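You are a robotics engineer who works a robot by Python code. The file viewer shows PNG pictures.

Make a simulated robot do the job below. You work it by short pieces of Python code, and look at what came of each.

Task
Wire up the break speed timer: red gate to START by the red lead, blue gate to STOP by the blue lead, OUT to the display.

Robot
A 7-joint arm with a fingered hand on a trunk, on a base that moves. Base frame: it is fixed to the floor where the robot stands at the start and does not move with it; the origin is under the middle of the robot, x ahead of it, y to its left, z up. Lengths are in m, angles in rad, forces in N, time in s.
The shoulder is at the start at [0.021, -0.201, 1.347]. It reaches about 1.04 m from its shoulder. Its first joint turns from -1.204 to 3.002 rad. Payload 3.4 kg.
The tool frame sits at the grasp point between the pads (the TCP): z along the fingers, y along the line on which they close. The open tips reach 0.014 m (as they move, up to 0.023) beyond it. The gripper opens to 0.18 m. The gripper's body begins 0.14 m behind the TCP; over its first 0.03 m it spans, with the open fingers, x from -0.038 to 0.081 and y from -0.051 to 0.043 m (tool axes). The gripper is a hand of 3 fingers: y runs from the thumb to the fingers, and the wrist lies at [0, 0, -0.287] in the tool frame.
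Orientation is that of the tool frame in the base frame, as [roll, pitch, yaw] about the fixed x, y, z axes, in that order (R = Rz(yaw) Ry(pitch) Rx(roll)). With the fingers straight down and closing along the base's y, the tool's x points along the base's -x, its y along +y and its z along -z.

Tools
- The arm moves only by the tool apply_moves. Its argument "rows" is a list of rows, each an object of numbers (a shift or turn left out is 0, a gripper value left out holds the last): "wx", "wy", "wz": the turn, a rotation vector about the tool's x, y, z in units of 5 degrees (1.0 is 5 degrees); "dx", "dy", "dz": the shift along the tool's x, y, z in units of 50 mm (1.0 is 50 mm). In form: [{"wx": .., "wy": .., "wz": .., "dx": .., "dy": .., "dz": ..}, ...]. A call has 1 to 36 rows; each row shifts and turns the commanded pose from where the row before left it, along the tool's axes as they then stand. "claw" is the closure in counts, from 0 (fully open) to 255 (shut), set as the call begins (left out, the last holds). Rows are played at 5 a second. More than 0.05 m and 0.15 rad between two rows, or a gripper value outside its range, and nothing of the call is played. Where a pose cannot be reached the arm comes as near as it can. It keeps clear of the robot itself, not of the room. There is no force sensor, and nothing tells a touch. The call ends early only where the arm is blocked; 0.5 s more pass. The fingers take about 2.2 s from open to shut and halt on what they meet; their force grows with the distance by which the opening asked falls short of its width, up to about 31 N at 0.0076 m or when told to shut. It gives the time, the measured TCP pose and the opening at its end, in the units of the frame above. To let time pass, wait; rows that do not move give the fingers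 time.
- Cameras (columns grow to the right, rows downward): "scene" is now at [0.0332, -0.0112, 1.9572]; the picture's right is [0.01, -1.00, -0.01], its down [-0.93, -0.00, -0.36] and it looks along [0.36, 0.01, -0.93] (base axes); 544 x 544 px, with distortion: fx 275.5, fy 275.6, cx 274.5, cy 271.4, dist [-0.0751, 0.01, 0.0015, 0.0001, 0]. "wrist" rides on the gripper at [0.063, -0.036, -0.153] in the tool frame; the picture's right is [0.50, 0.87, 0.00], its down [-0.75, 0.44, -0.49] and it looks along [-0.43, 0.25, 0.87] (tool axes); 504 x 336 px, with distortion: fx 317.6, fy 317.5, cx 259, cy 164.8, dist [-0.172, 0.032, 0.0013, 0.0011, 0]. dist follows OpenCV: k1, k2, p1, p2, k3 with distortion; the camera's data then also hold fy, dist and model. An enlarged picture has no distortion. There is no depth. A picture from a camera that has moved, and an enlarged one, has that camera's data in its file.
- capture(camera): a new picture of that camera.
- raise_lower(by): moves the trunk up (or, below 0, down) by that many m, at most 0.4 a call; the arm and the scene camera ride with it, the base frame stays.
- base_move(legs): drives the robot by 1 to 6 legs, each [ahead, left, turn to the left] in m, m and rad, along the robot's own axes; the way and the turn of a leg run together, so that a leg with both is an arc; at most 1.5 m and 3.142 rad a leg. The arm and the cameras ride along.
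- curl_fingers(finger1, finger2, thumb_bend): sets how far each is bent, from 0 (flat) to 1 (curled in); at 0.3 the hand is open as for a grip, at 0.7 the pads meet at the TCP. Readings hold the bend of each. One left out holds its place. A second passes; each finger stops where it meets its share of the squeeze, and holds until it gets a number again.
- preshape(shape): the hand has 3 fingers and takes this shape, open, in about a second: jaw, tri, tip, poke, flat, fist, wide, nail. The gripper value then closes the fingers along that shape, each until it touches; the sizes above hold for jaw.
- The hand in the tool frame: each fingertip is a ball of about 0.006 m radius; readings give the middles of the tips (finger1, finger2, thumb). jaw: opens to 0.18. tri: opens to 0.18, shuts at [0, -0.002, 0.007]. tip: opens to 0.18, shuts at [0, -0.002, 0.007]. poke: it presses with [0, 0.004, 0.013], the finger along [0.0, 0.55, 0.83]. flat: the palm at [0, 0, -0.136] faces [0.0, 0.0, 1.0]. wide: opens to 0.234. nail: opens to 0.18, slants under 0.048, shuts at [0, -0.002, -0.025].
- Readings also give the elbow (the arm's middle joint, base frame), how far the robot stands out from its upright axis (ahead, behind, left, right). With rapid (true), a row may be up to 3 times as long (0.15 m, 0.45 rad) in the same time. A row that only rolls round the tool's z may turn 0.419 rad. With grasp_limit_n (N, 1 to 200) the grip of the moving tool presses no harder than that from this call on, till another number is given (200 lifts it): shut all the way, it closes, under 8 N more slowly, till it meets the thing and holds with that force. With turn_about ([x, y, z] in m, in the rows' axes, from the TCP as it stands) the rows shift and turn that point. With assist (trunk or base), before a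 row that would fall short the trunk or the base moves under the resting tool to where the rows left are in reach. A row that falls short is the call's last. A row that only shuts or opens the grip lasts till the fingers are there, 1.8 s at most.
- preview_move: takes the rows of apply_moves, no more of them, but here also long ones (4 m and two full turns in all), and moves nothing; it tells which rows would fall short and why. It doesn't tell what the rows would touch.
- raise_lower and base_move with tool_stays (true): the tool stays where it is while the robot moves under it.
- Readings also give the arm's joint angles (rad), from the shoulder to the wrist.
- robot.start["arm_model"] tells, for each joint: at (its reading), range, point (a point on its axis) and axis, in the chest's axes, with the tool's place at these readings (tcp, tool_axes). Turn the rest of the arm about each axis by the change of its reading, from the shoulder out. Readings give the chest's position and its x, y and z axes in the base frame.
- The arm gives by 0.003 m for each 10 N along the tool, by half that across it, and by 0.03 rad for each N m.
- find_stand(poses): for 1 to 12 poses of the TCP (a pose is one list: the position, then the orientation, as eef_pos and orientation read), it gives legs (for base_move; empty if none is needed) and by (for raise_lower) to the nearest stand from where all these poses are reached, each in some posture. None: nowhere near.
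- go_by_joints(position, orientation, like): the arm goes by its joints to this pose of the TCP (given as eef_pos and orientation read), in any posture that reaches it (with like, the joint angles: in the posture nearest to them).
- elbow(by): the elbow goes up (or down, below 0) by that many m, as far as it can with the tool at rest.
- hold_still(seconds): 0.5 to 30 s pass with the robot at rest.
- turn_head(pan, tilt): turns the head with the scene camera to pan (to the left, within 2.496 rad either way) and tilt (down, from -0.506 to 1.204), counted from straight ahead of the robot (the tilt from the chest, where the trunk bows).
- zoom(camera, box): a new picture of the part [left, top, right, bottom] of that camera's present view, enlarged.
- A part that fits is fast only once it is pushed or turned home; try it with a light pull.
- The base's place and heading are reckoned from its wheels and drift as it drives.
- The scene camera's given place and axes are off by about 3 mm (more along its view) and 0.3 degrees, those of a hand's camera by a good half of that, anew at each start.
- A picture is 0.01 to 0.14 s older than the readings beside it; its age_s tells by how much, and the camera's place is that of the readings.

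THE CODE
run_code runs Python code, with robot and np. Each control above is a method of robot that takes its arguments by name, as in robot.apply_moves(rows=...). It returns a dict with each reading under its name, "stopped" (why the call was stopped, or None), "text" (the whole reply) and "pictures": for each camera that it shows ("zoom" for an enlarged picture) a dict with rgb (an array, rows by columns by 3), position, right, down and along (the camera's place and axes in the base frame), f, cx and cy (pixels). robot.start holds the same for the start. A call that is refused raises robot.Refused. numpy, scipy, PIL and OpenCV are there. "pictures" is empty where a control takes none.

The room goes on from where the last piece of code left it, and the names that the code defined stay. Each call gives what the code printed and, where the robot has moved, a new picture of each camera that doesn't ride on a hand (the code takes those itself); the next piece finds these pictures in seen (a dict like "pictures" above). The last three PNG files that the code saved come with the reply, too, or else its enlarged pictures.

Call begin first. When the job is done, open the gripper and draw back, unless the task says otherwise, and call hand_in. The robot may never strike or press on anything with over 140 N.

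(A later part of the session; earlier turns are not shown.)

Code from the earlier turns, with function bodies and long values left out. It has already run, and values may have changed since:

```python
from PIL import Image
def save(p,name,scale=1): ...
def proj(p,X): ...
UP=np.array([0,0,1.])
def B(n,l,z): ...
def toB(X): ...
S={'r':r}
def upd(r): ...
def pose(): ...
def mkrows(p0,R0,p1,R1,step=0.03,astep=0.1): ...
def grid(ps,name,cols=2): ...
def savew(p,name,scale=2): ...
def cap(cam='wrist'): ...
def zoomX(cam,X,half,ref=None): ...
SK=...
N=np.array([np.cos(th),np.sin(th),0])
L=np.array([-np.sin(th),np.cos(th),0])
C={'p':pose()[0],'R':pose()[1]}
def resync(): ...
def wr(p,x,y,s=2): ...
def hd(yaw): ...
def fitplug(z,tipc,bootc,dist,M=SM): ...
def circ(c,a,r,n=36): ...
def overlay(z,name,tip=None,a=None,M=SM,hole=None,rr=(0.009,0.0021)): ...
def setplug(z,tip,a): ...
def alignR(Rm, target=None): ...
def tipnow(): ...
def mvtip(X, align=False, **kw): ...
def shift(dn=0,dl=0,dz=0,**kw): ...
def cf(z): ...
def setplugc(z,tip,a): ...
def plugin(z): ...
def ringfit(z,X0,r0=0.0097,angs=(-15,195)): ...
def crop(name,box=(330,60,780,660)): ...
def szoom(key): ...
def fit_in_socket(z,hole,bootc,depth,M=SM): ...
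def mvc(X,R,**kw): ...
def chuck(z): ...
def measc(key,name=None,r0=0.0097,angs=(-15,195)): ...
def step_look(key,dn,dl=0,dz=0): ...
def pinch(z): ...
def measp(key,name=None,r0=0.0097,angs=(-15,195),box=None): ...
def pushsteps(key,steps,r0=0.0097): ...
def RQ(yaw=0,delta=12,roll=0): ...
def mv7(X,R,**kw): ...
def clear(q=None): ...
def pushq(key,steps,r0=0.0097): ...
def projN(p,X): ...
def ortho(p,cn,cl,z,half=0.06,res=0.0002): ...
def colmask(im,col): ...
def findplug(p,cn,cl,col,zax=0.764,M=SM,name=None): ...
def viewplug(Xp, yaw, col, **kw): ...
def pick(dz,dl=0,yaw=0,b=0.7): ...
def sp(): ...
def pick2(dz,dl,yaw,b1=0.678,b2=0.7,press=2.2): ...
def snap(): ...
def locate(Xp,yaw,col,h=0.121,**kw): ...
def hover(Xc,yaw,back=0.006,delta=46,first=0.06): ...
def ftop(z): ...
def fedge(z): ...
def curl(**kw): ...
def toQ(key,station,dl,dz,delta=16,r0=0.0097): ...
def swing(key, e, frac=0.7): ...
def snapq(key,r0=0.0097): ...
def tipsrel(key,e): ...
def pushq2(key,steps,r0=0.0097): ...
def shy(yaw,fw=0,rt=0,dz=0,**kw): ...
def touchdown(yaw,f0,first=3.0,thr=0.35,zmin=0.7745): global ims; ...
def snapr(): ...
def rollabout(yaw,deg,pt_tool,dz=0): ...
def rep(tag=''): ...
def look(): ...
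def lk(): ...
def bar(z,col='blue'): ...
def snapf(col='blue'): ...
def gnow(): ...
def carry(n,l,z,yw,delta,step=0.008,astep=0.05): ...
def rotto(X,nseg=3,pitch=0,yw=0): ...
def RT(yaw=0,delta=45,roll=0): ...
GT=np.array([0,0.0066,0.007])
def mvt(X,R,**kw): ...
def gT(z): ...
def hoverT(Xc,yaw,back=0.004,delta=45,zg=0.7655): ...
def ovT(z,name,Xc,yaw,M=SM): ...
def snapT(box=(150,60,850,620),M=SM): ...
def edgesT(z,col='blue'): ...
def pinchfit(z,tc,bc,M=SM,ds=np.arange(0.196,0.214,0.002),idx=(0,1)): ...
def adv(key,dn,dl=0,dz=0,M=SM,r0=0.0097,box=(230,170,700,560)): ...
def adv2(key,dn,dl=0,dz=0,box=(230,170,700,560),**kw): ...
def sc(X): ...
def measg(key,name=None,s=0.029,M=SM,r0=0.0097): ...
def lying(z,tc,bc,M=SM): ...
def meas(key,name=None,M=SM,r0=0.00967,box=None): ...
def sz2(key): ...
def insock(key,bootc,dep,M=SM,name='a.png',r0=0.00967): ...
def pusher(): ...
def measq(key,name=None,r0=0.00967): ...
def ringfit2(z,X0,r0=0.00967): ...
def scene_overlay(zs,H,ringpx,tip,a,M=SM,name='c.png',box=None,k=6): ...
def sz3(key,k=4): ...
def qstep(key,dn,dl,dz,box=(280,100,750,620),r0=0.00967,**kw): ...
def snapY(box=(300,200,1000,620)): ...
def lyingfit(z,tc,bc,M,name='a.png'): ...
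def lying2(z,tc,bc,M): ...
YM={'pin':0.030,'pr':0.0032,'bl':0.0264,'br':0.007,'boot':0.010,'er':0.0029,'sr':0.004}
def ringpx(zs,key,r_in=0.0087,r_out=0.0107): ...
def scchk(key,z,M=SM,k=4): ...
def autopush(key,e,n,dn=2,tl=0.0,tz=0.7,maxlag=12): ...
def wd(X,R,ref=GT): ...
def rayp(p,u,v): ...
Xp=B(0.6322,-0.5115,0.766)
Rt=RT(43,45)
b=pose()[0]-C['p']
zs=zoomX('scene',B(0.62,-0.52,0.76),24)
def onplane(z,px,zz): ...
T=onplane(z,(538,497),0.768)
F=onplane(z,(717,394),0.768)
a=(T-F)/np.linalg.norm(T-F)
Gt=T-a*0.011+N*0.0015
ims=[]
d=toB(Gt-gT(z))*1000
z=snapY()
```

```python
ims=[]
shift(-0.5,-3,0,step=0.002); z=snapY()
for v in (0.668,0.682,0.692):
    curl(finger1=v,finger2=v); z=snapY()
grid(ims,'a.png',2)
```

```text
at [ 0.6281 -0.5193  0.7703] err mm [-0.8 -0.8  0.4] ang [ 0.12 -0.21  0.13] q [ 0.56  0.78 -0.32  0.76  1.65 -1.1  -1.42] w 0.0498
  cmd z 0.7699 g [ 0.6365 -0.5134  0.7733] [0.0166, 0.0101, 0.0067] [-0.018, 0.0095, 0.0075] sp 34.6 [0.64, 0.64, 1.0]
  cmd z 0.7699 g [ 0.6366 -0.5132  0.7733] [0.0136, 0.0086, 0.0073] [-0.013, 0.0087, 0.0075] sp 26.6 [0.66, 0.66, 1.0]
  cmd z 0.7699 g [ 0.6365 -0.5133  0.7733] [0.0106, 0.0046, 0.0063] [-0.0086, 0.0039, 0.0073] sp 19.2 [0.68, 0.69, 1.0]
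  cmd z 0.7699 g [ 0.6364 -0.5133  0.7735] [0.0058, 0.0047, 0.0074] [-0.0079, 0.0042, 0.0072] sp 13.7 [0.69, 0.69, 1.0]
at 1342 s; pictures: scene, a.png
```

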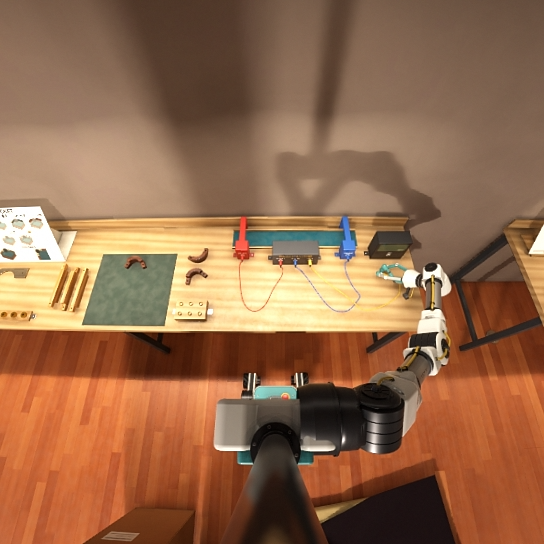

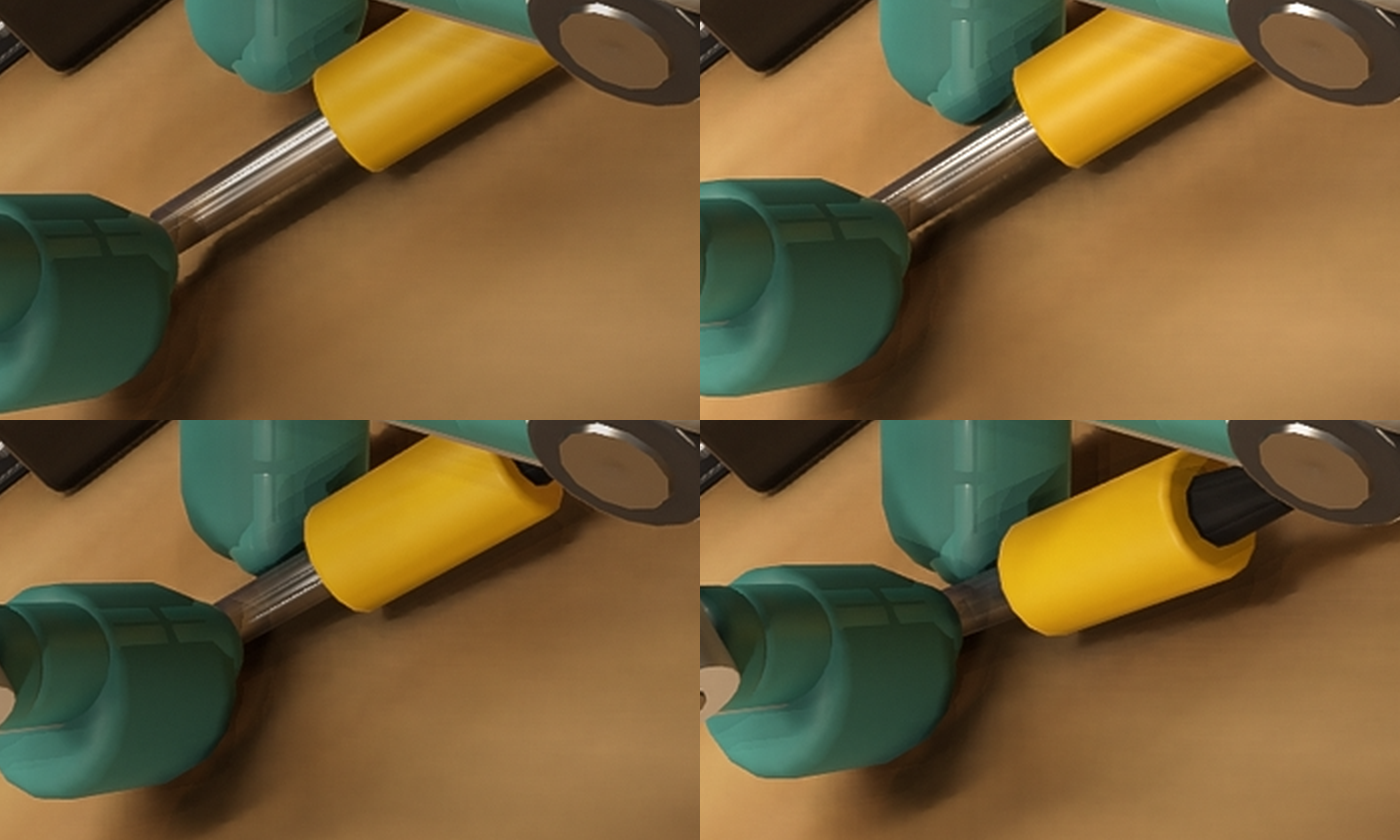

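```python
ims=[]
shift(0,0,-1.0,step=0.001,quiet=True); curl(finger1=0.700,finger2=0.700); z=snapY()
g0=C['p']+C['R']@GT
for dn,dl,yw in ((-2,-8,28),(-7,-16,14),(-12,-24,0)):
    mvt(g0+B(dn,dl,0)/1000,RT(yw,45),step=0.004,astep=0.04); z=snapY()
grid(ims,'a.png',2); zs=zoomX('scene',B(0.60,-0.53,0.76),30); save(zs,'c.png')
```

```text
cmd z 0.7689 g [ 0.6363 -0.5138  0.7715] [0.0086, 0.0045, 0.0076] [-0.0068, 0.0041, 0.008] sp 15.4 [0.69, 0.69, 1.0]
at [ 0.6251 -0.5251  0.7711] err mm [-0.4 -0.7  2.2] ang [ 0.24 -0.34 -0.11] q [ 0.29  0.87 -0.32  1.14  1.57 -0.77 -0.96] w 0.0537
  cmd z 0.7689 g [ 0.6349 -0.522   0.7715] [0.0121, 0.0032, 0.0088] [-0.005, 0.0031, 0.0074] sp 17.2 [0.67, 0.7, 1.0]
at [ 0.6182 -0.531   0.7707] err mm [-1.4 -0.8  1.8] ang [-0.11 -0.27  0.14] q [ 0.14  0.9  -0.33  1.35  1.22 -0.55 -0.4 ] w 0.0538
  cmd z 0.7689 g [ 0.6296 -0.5299  0.7719] [0.0121, 0.0032, 0.0088] [-0.006, 0.0027, 0.0073] sp 18.2 [0.67, 0.7, 1.0]
at [ 0.6138 -0.5341  0.7714] err mm [-0.5  1.8  2.5] ang [-0.23 -0.41 -0.01] q [ 0.02  0.75 -0.18  1.45  0.68 -0.59  0.09] w 0.0537
  cmd z 0.7689 g [ 0.6234 -0.537   0.7717] [0.0121, 0.0032, 0.0088] [-0.0044, 0.0033, 0.0072] sp 16.6 [0.68, 0.7, 1.0]
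at 1349 s; pictures: scene, a.png, c.png
```

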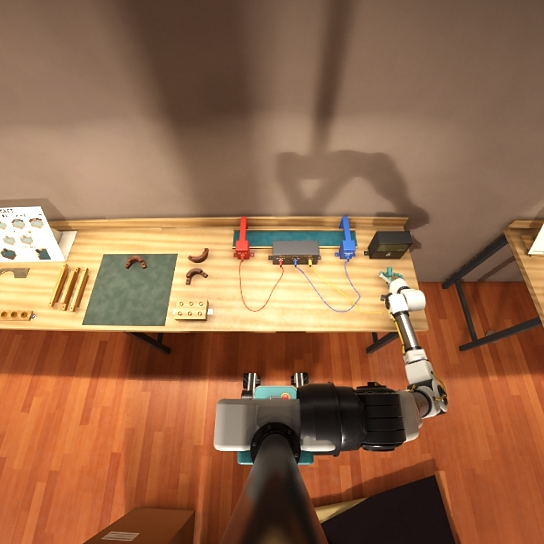

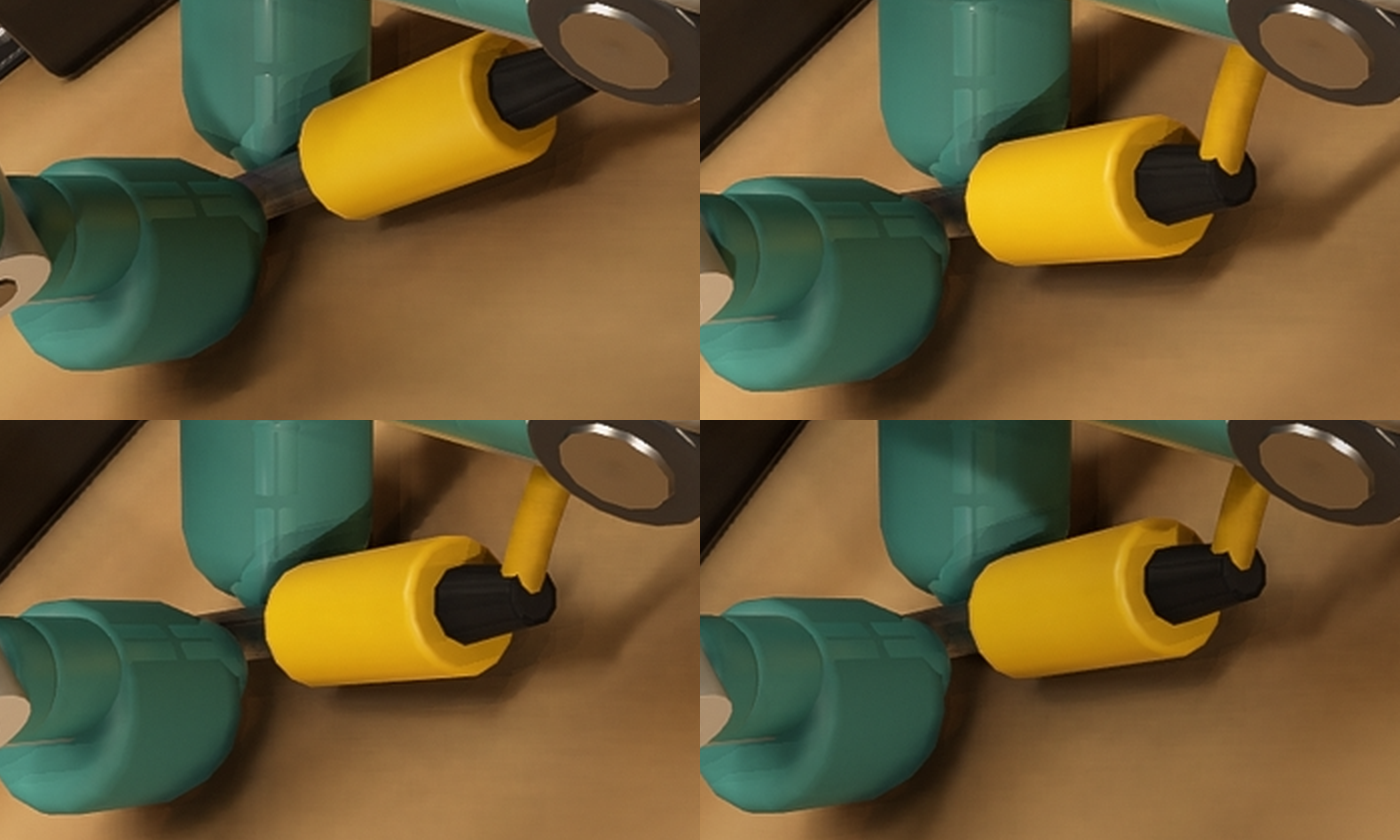

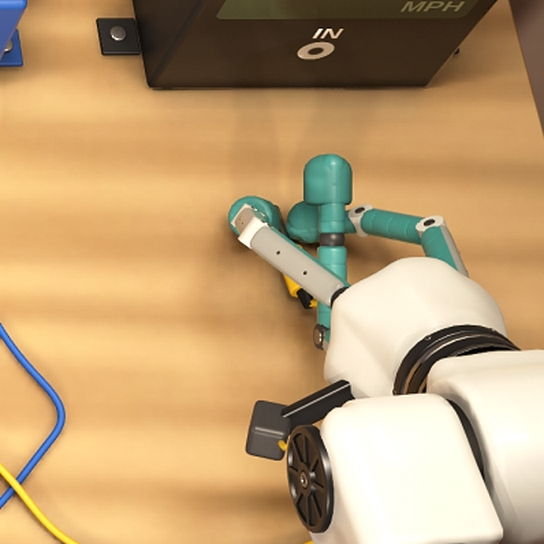

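```python
ims=[]
curl(finger1=0.672,finger2=0.672); z=snapY(); curl(finger1=0.636,finger2=0.636); z=snapY()
upd(robot.hold_still(seconds=1)); z=snapY(); savew(z,'b.png')
grid(ims,'a.png',2); savew(cap(),'c.png')
```

```text
cmd z 0.7689 g [ 0.6243 -0.5376  0.7711] [0.0112, 0.0067, 0.0081] [-0.011, 0.0063, 0.0063] sp 22.3 [0.66, 0.67, 1.0]
  cmd z 0.7689 g [ 0.6242 -0.5379  0.7712] [0.0196, 0.0114, 0.0068] [-0.0188, 0.0111, 0.0071] sp 38.4 [0.63, 0.63, 1.0]
  cmd z 0.7689 g [ 0.6242 -0.5379  0.7713] [0.0196, 0.0114, 0.0068] [-0.0188, 0.0111, 0.0071] sp 38.4 [0.63, 0.63, 1.0]
at 1353 s; pictures: scene, b.png, a.png, c.png
```

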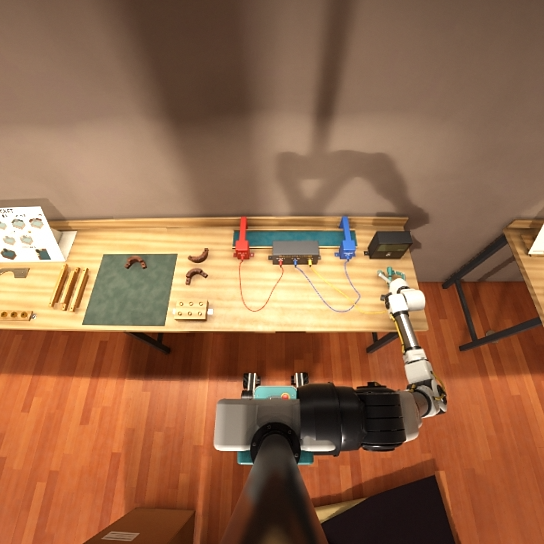

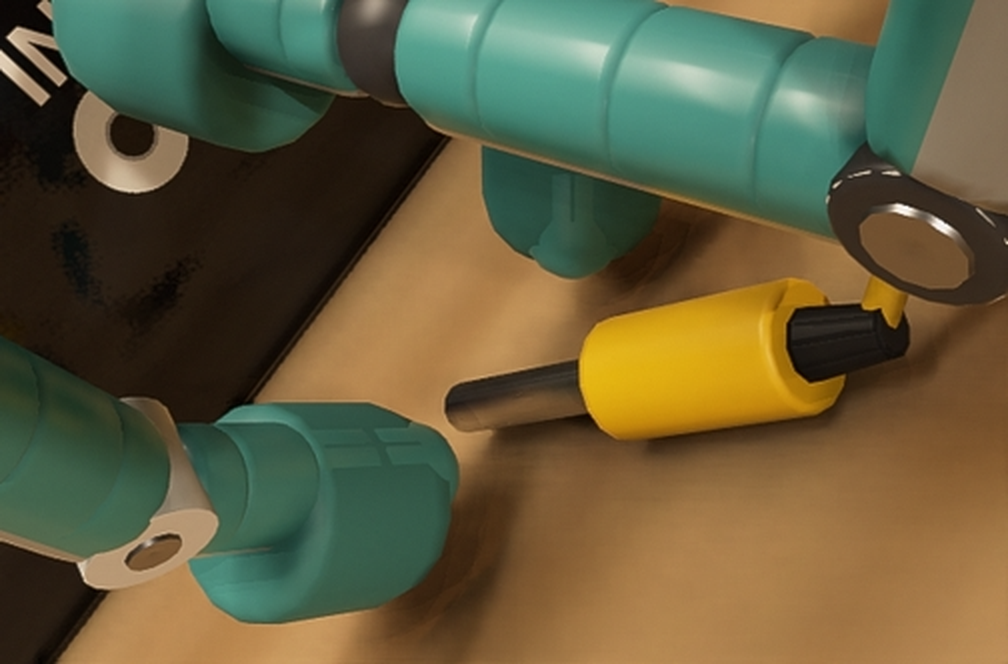

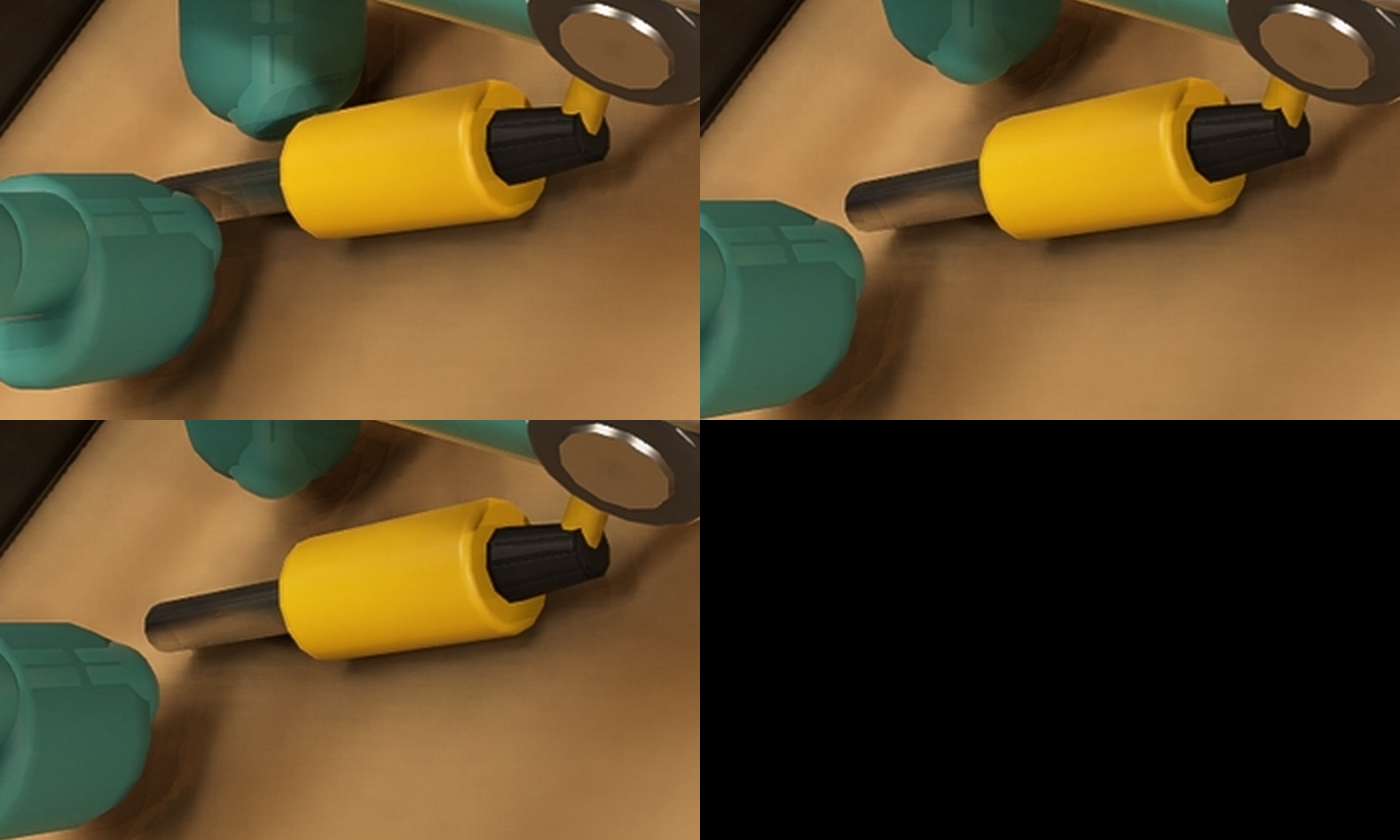

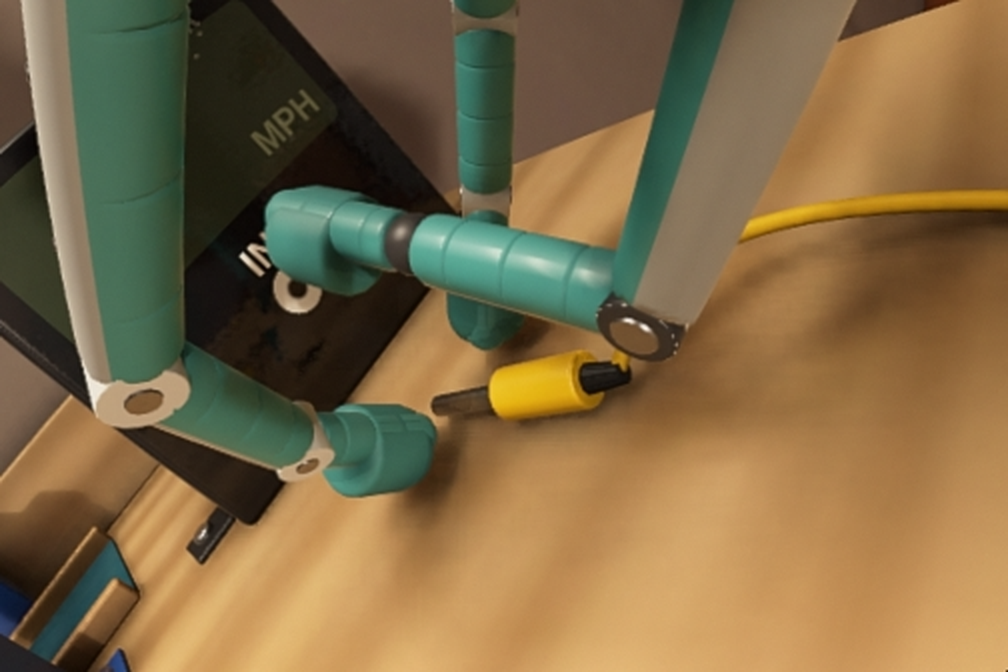

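```python
tip,a=lying2(z,(470,407),(888,333),YM); overlay(z,'b.png',tip,a,YM)
yw=np.degrees(np.arctan2(a@L,a@N))
Gt=tip-a*0.043; Gt[2]=gT(z)[2]+0.007
g0=C['p']+C['R']@GT; d=Gt-gT(z); print(toB(d)*1000,yw)
shift(0,0,8,quiet=True)
mvt(g0+d,RT(yw,45),step=0.004); upd(robot.hold_still(seconds=0.5))
ims=[]; z=snapT(); savew(z,'a.png')
```

```text
d 0.1871 yaw 10.9 s 15.2 axis - g: left,up 2.8 -3.3 axis z 0.768
[-27.8339  -2.4787   7.    ] 10.884103112177092
at [ 0.5854 -0.5412  0.7758] err mm [-1.2 -0.9 -0.1] ang [-0.16 -0.39 -0.18] q [-0.02  0.96 -0.29  1.48  1.09 -0.48 -0.19] w 0.0495
  cmd z 0.7759 g [ 0.5965 -0.5406  0.777 ] [0.0196, 0.0114, 0.0068] [-0.0188, 0.0111, 0.0071] sp 38.4 [0.63, 0.63, 1.0]
at 1356 s; pictures: scene, b.png, a.png
```

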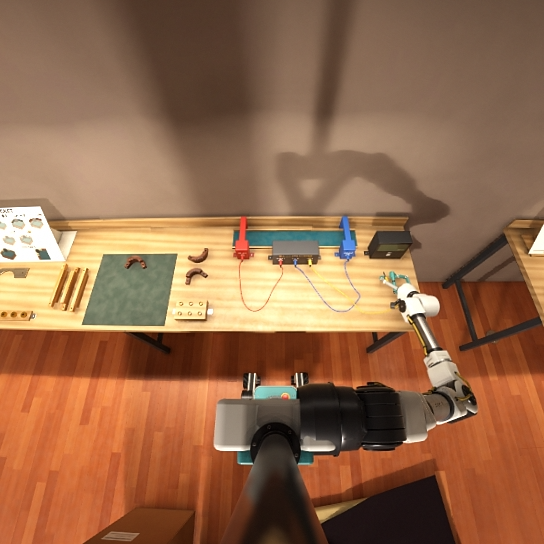

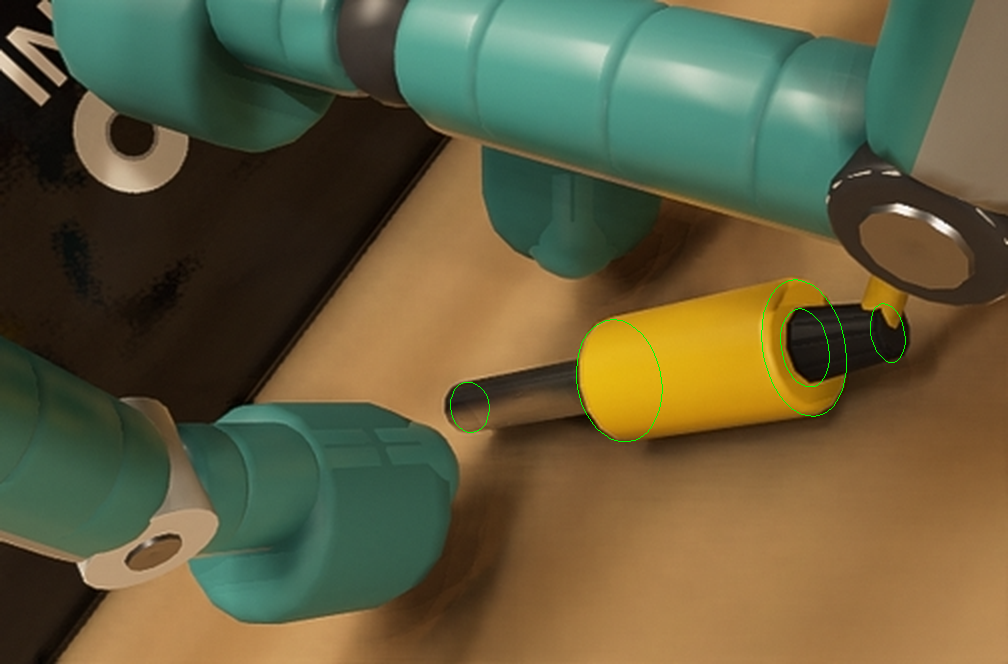

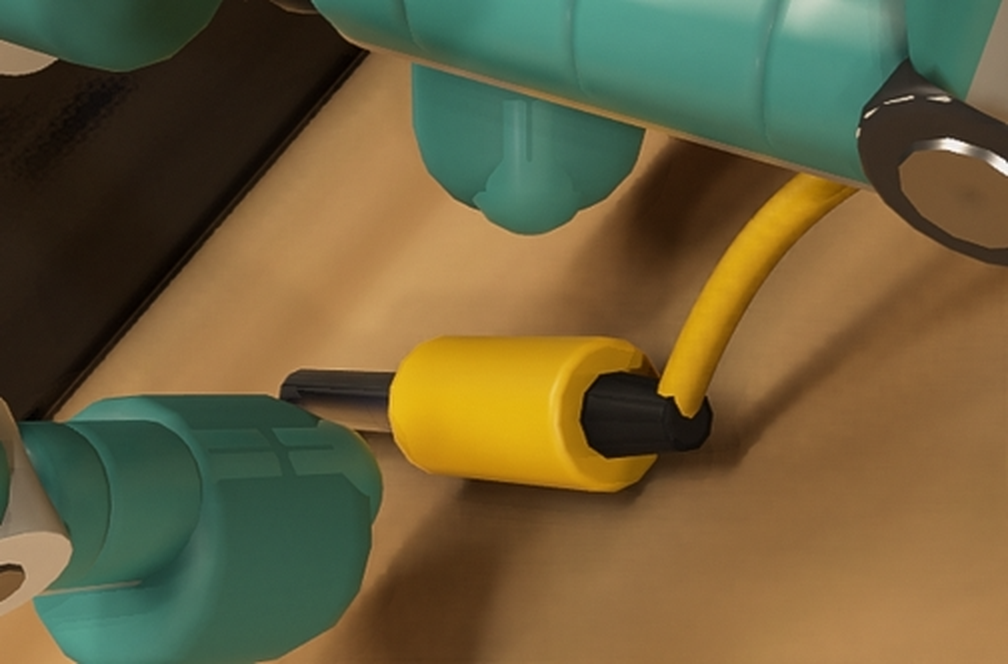

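```python
s,lf,up=lying(z,(305,397),(686,419),YM)
ims=[]
shy(yw,s-44.5,-lf,up+2.0,step=0.002); upd(robot.hold_still(seconds=0.5)); curl(finger1=0.648,finger2=0.648); z=snapT(); savew(z,'a.png')
```

```text
d 0.2134 yaw 11.1 s 41.9 axis - g: left,up 1.7 -8.1 axis z 0.7689
at [ 0.5857 -0.5404  0.7698] err mm [ 1.9 -1.3 -0. ] ang [-0.16 -0.39 -0.18] q [-0.02  0.95 -0.29  1.47  1.09 -0.47 -0.2 ] w 0.0495
  cmd z 0.7698 g [ 0.595  -0.5392  0.771 ] [0.0169, 0.0102, 0.0067] [-0.0165, 0.0105, 0.0066] sp 33.4 [0.64, 0.64, 1.0]
at 1359 s; pictures: scene, a.png
```

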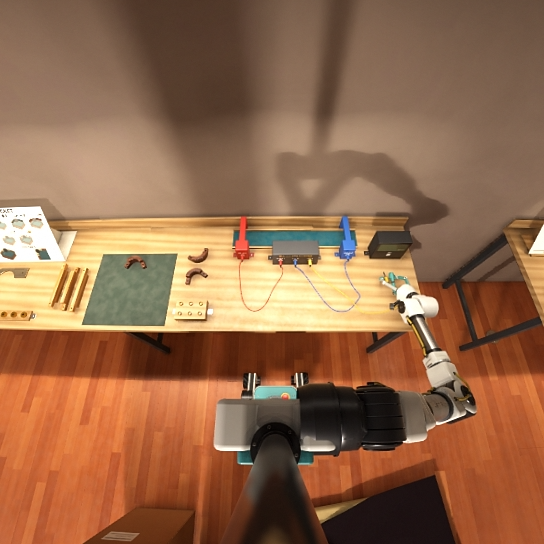

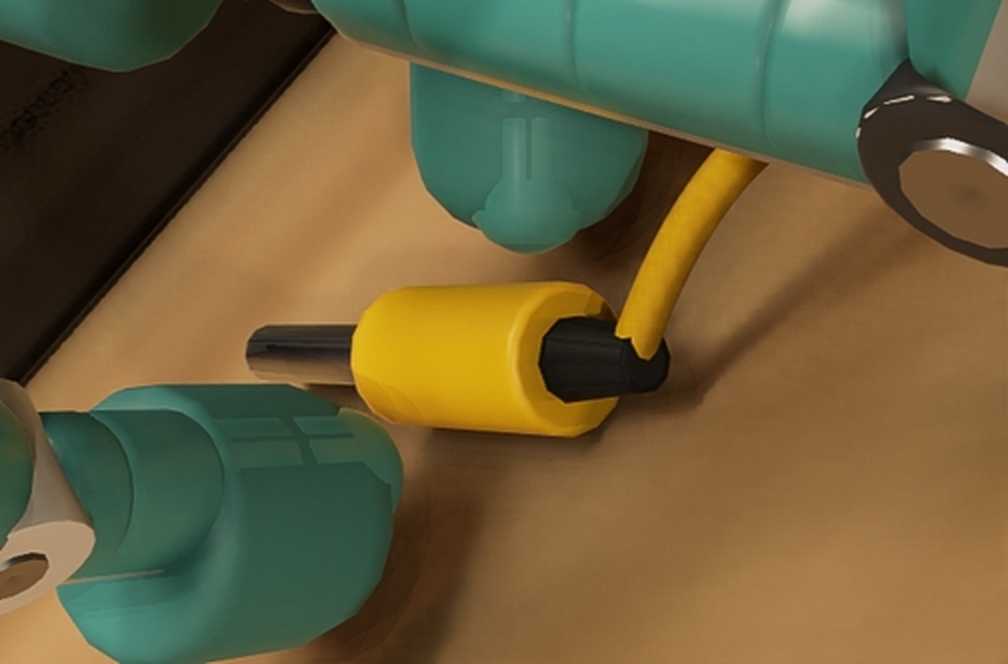

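```python
s,lf,up=lying(z,(272,352),(644,361),YM)
ims=[]
for v in (0.662,0.672,0.683):
    curl(finger1=v,finger2=v); z=snapT()
ims=ims[-1:]
shift(0,0,4,step=0.001,grasp_limit_n=13); curl(finger1=0.683,finger2=0.683); z=snapT()
shift(0,0,8,step=0.002); z=snapT()
upd(robot.hold_still(seconds=1.5)); z=snapT()
grid(ims,'a.png',2)
```

```text
d 0.2126 yaw 10.9 s 43.2 axis - g: left,up 0.1 -2.2 axis z 0.7688
  cmd z 0.7698 g [ 0.595  -0.5392  0.771 ] [0.0135, 0.008, 0.0082] [-0.0131, 0.0078, 0.008] sp 26.6 [0.66, 0.66, 1.0]
  cmd z 0.7698 g [ 0.5951 -0.5393  0.7714] [0.012, 0.0063, 0.0073] [-0.0121, 0.0074, 0.0079] sp 24.1 [0.67, 0.67, 1.0]
  cmd z 0.7698 g [ 0.5934 -0.5414  0.772 ] [0.011, 0.0061, 0.0084] [-0.0119, 0.0062, 0.0095] sp 22.9 [0.67, 0.67, 1.0]
at [ 0.5839 -0.5405  0.7753] err mm [ 0.2 -1.5  1.5] ang [-0.07 -0.26 -0.18] q [-0.03  0.96 -0.28  1.48  1.09 -0.47 -0.19] w 0.0524
  cmd z 0.7738 g [ 0.5934 -0.5389  0.7761] [0.0113, 0.0037, 0.0064] [-0.0113, 0.0049, 0.0078] sp 22.7 [0.68, 0.68, 1.0]
at [ 0.5825 -0.5413  0.7812] err mm [-1.3 -2.2 -0.6] ang [-0.18 -0.28 -0.18] q [-0.04  0.97 -0.27  1.5   1.08 -0.48 -0.17] w 0.0524
  cmd z 0.7818 g [ 0.593  -0.5399  0.7826] [0.0113, 0.0037, 0.0064] [-0.0113, 0.0049, 0.0078] sp 22.7 [0.68, 0.68, 1.0]
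  cmd z 0.7818 g [ 0.5933 -0.5396  0.783 ] [0.0113, 0.0037, 0.0064] [-0.0113, 0.0049, 0.0078] sp 22.7 [0.68, 0.68, 1.0]
at 1367 s; pictures: scene, a.png
```

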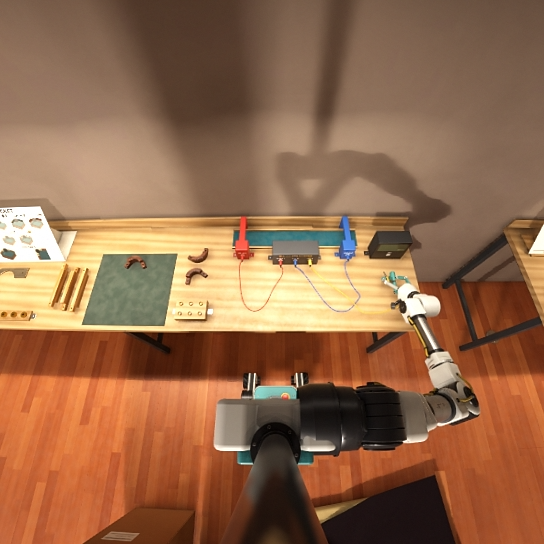

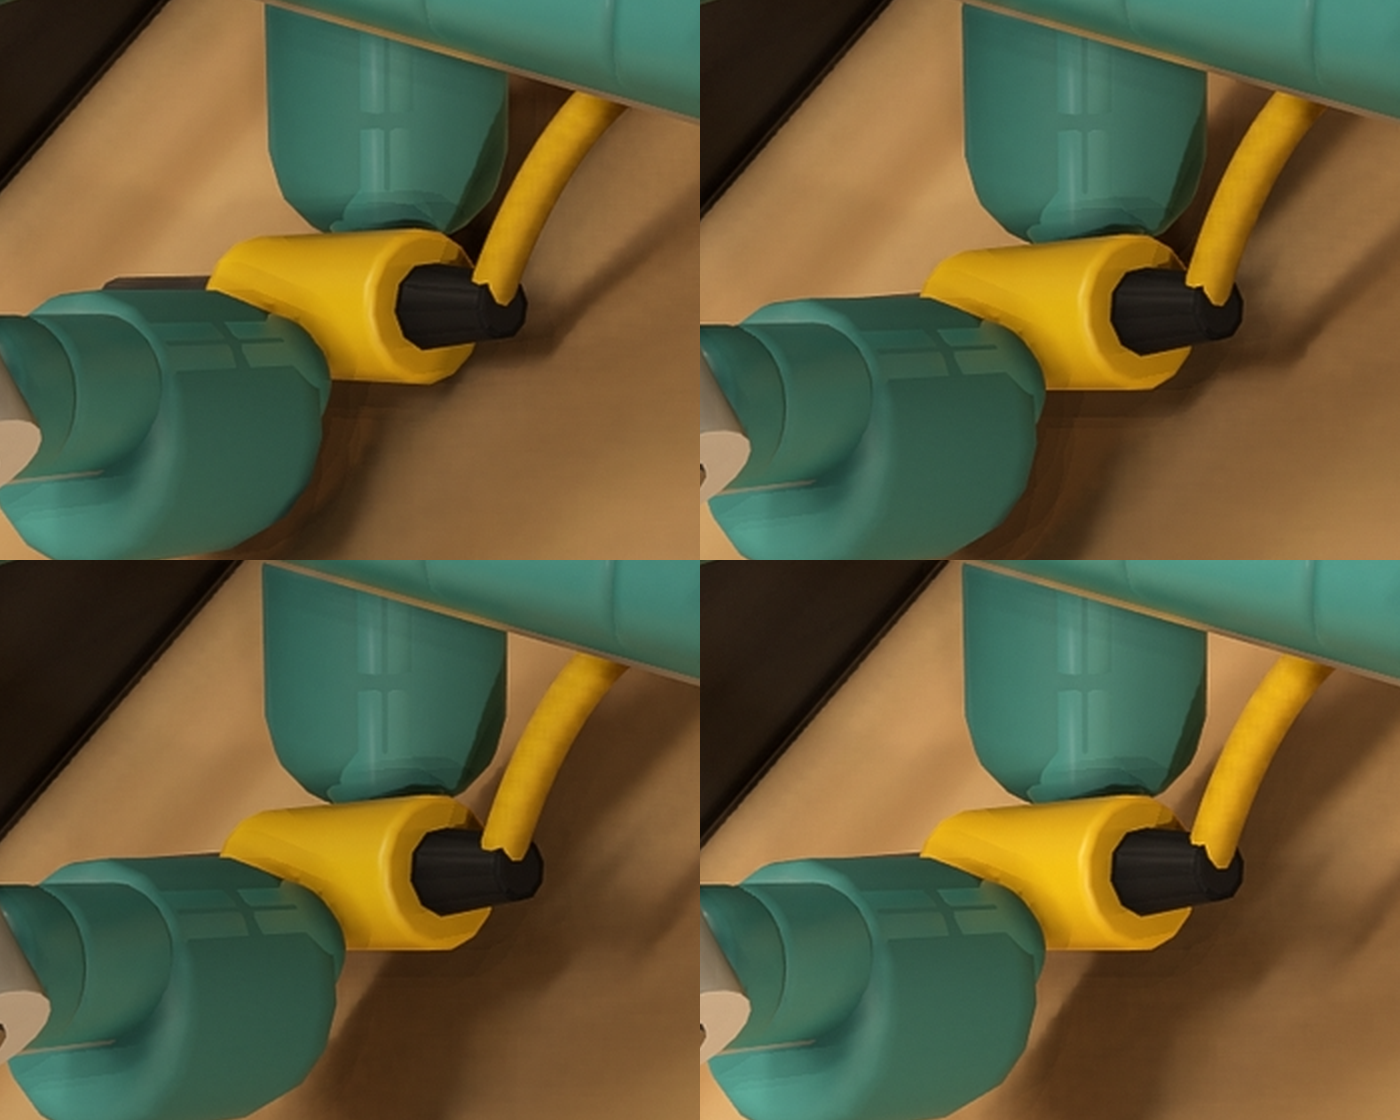

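```python
print(toB(pose()[0]), S['r']['fingertips'], S['r']['bend'])
```

```text
[ 0.5827 -0.541   0.7816] [[0.0113, 0.0037, 0.0064], [-0.0113, 0.0049, 0.0078], [0.0, 0.0533, -0.038]] [0.68, 0.68, 1.0]
at 1367 s; pictures: none, as the robot has not moved
```

```python
ims=[]
mvt(B(0.597,-0.541,0.806),RT(8,45),step=0.006,astep=0.04)
z=snapT()
mvt(SK['IN']+B(-0.078,0,0.002),RT(0,45),step=0.006,astep=0.04)
upd(robot.hold_still(seconds=0.5))
z=snapT()
savew(z,'a.png')
zs=zoomX('scene',SK['IN']-N*0.04,22)
Image.fromarray(zs['rgb']).resize((1088,1088),Image.LANCZOS).save('b.png')
X,rad,n=ringfit2(z,SK['IN'],0.00967); print(toB(X),toB(SK['IN']),n)
```

```text
at [ 0.5879 -0.5433  0.8058] err mm [ 0.4 -1.  -0.5] ang [ 0.03 -0.18 -0.11] q [-0.07  0.97 -0.22  1.57  0.97 -0.53 -0.03] w 0.0524
  cmd z 0.8063 g [ 0.5984 -0.5432  0.8065] [0.0113, 0.0037, 0.0064] [-0.0113, 0.0049, 0.0078] sp 22.7 [0.68, 0.68, 1.0]
at [ 0.6235 -0.5555  0.8077] err mm [-1.2 -0.4  0.1] ang [ 0.06 -0.13 -0.01] q [ 0.05  0.85 -0.21  1.48  0.76 -0.62  0.13] w 0.0523
  cmd z 0.8076 g [ 0.6337 -0.5565  0.8097] [0.0113, 0.0037, 0.0064] [-0.0113, 0.0049, 0.0078] sp 22.7 [0.68, 0.68, 1.0]
[ 0.7122 -0.5538  0.8064] [ 0.7122 -0.5551  0.8054] 41
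at 1371 s; pictures: scene, a.png, b.png
```

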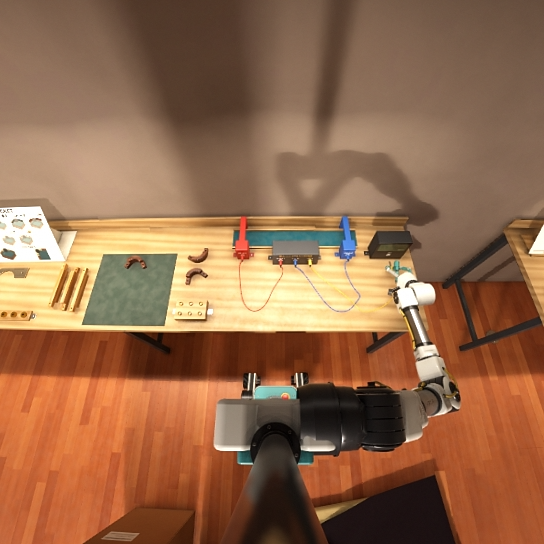

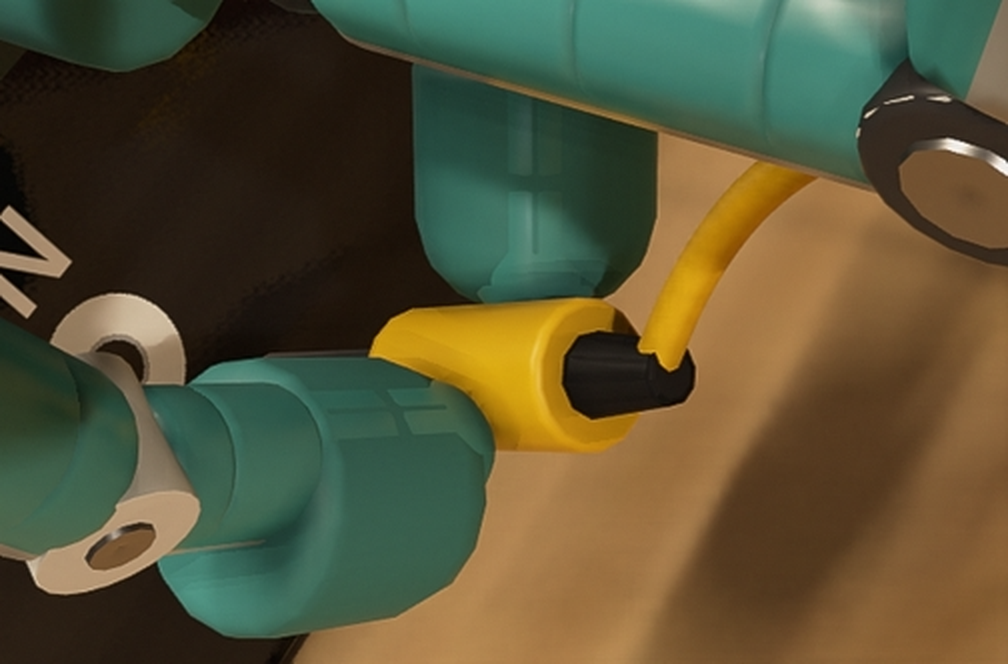

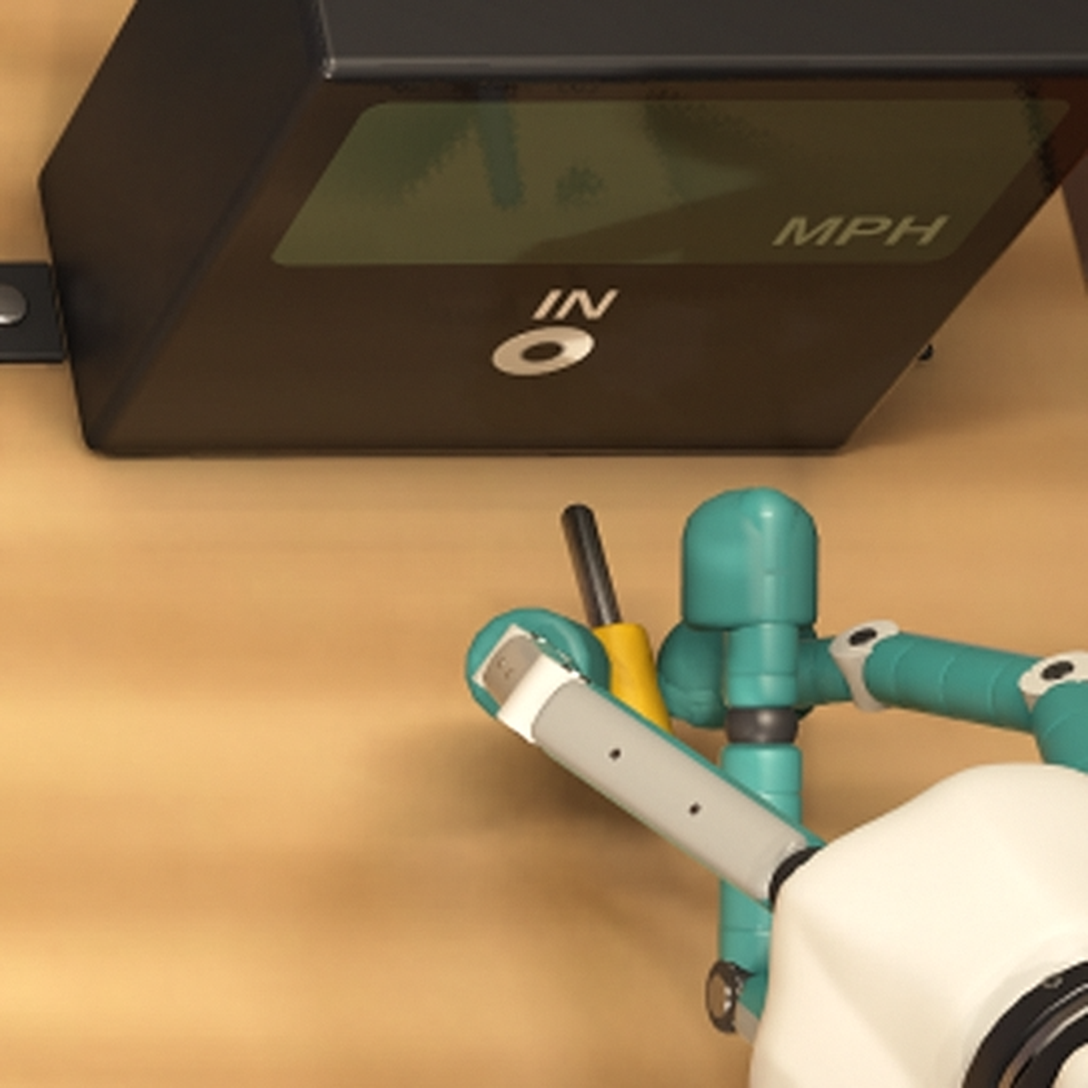

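```python
z['H']=X
c=ringpx(zs,'IN'); print(c, proj(zs,SK['IN']), proj(zs,X))
for s in (0.02,0.04,0.06): print(proj(zs,SK['IN']-N*s))
print(proj(zs,SK['IN']+UP*0.01),proj(zs,SK['IN']+L*0.01))
pinchfit(z,(288,378),(672,378),YM,ds=np.arange(0.204,0.222,0.002))
tip,a=fitplug(z,(288,378),(672,378),0.213,YM)
overlay(z,'a.png',tip,a,YM,hole=X,rr=(0.00967,0.0033))
Image.fromarray(scene_overlay(zs,X,c,tip,a,YM,box=(int(c[0])-40,int(c[1])-20,int(c[0])+100,int(c[1])+220),k=4)).save('b.png')
```

```text
[271.2565 175.4503] [254.0065 182.2003] [251.6951 180.9664]
[263.2741 224.9535]
[272.6693 268.2952]
[282.1948 312.2379]
[262.9559 169.7261] [229.4183 182.2909]
0.204 tip [ 0.6685 -0.5525  0.8079] yaw,pitch [ 0.4 -1.9] s 36.3 axis-pinch left,up 3.8 1.1
0.206 tip [ 0.6702 -0.553   0.8071] yaw,pitch [ 0.7 -1.5] s 38.1 axis-pinch left,up 3.0 0.1
0.208 tip [ 0.672  -0.5536  0.8063] yaw,pitch [ 1.  -1.1] s 39.8 axis-pinch left,up 2.2 -0.9
0.21 tip [ 0.6737 -0.5542  0.8055] yaw,pitch [ 1.3 -0.7] s 41.6 axis-pinch left,up 1.4 -1.9
0.212 tip [ 0.6754 -0.5547  0.8047] yaw,pitch [ 1.6 -0.3] s 43.3 axis-pinch left,up 0.6 -3.0
0.214 tip [ 0.6772 -0.5553  0.804 ] yaw,pitch [1.9 0.1] s 45.0 axis-pinch left,up -0.2 -4.1
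0.216 tip [ 0.6789 -0.5559  0.8032] yaw,pitch [2.2 0.5] s 46.6 axis-pinch left,up -1.1 -5.2
0.218 tip [ 0.6806 -0.5564  0.8024] yaw,pitch [2.5 0.9] s 48.3 axis-pinch left,up -2.0 -6.3
0.22 tip [ 0.6823 -0.557   0.8016] yaw,pitch [2.8 1.3] s 49.9 axis-pinch left,up -2.9 -7.5
0.222 tip [ 0.6841 -0.5575  0.8008] yaw,pitch [3.1 1.7] s 51.5 axis-pinch left,up -3.8 -8.7
at 1371 s; pictures: a.png, b.png
```

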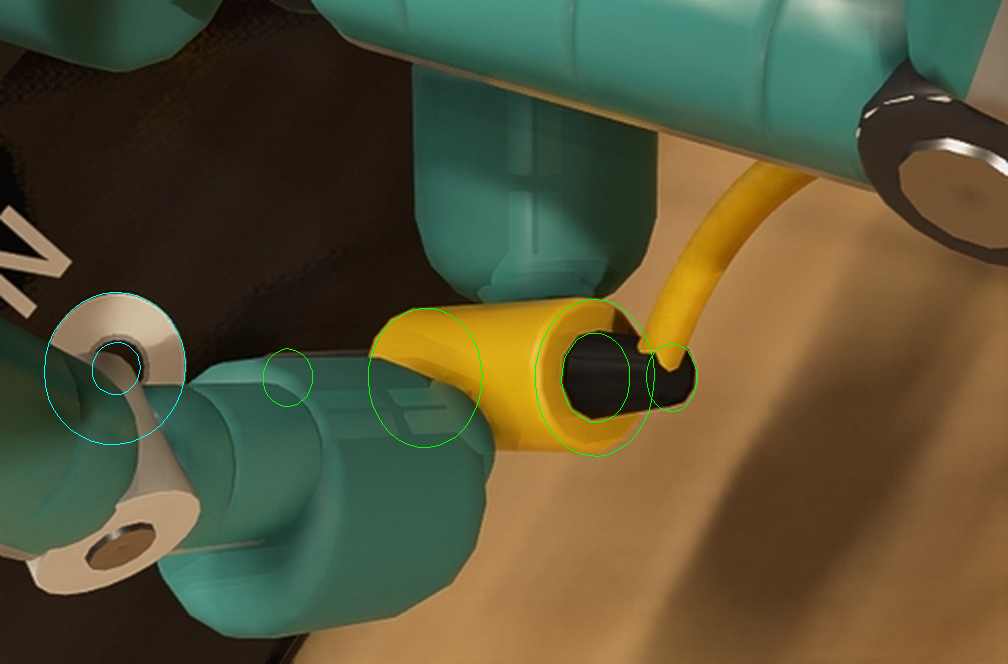

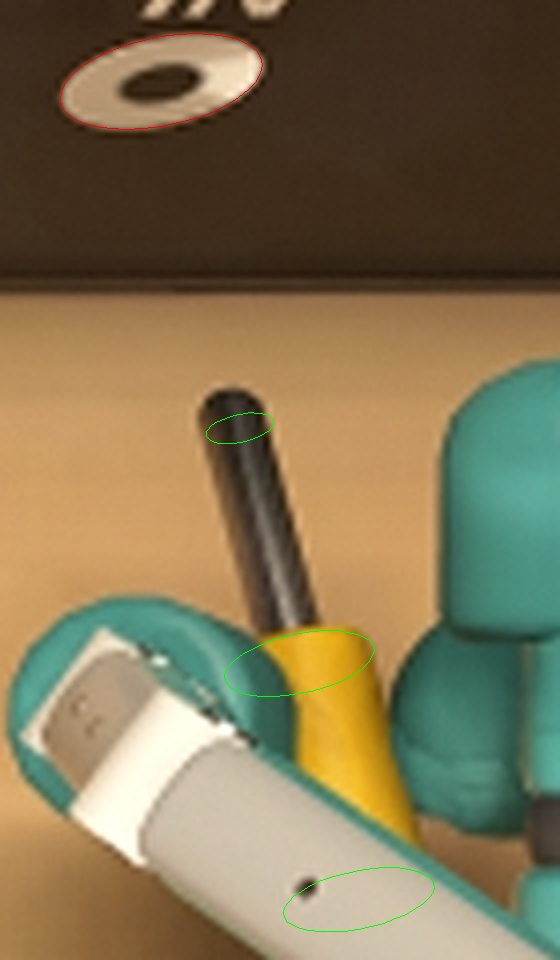

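```python
tip,a=fitplug(z,(288,381),(672,376),0.2125,YM)
setplugc(z,tip,a)
H=X
rotto(H-N*0.014+(tipnow()-tip),nseg=3)
upd(robot.hold_still(seconds=0.5))
e,z=meas('IN','a.png',YM)
Image.fromarray(scchk('IN',z,YM)).save('b.png')
```

```text
tip [ 0.6758 -0.5546  0.8043] yaw,pitch [ 1.99 -0.51] tool [0.0011 0.0345 0.0395] [0.0359 0.6973 0.7159]
at [ 0.6482 -0.5536  0.8104] err mm [ 1.3 -1.2  1.2] ang [ 0.16 -0.08 -0.2 ] q [ 0.12  0.8  -0.22  1.44  0.69 -0.64  0.16] w 0.0523
hole - tip (n,l,z) mm [12.7  -0.51  0.16] 41 plug yaw,pitch [-0.14 -0.17] [[0.0113, 0.0037, 0.0064], [-0.0113, 0.0049, 0.0078]]
at 1374 s; pictures: scene, a.png, b.png
```

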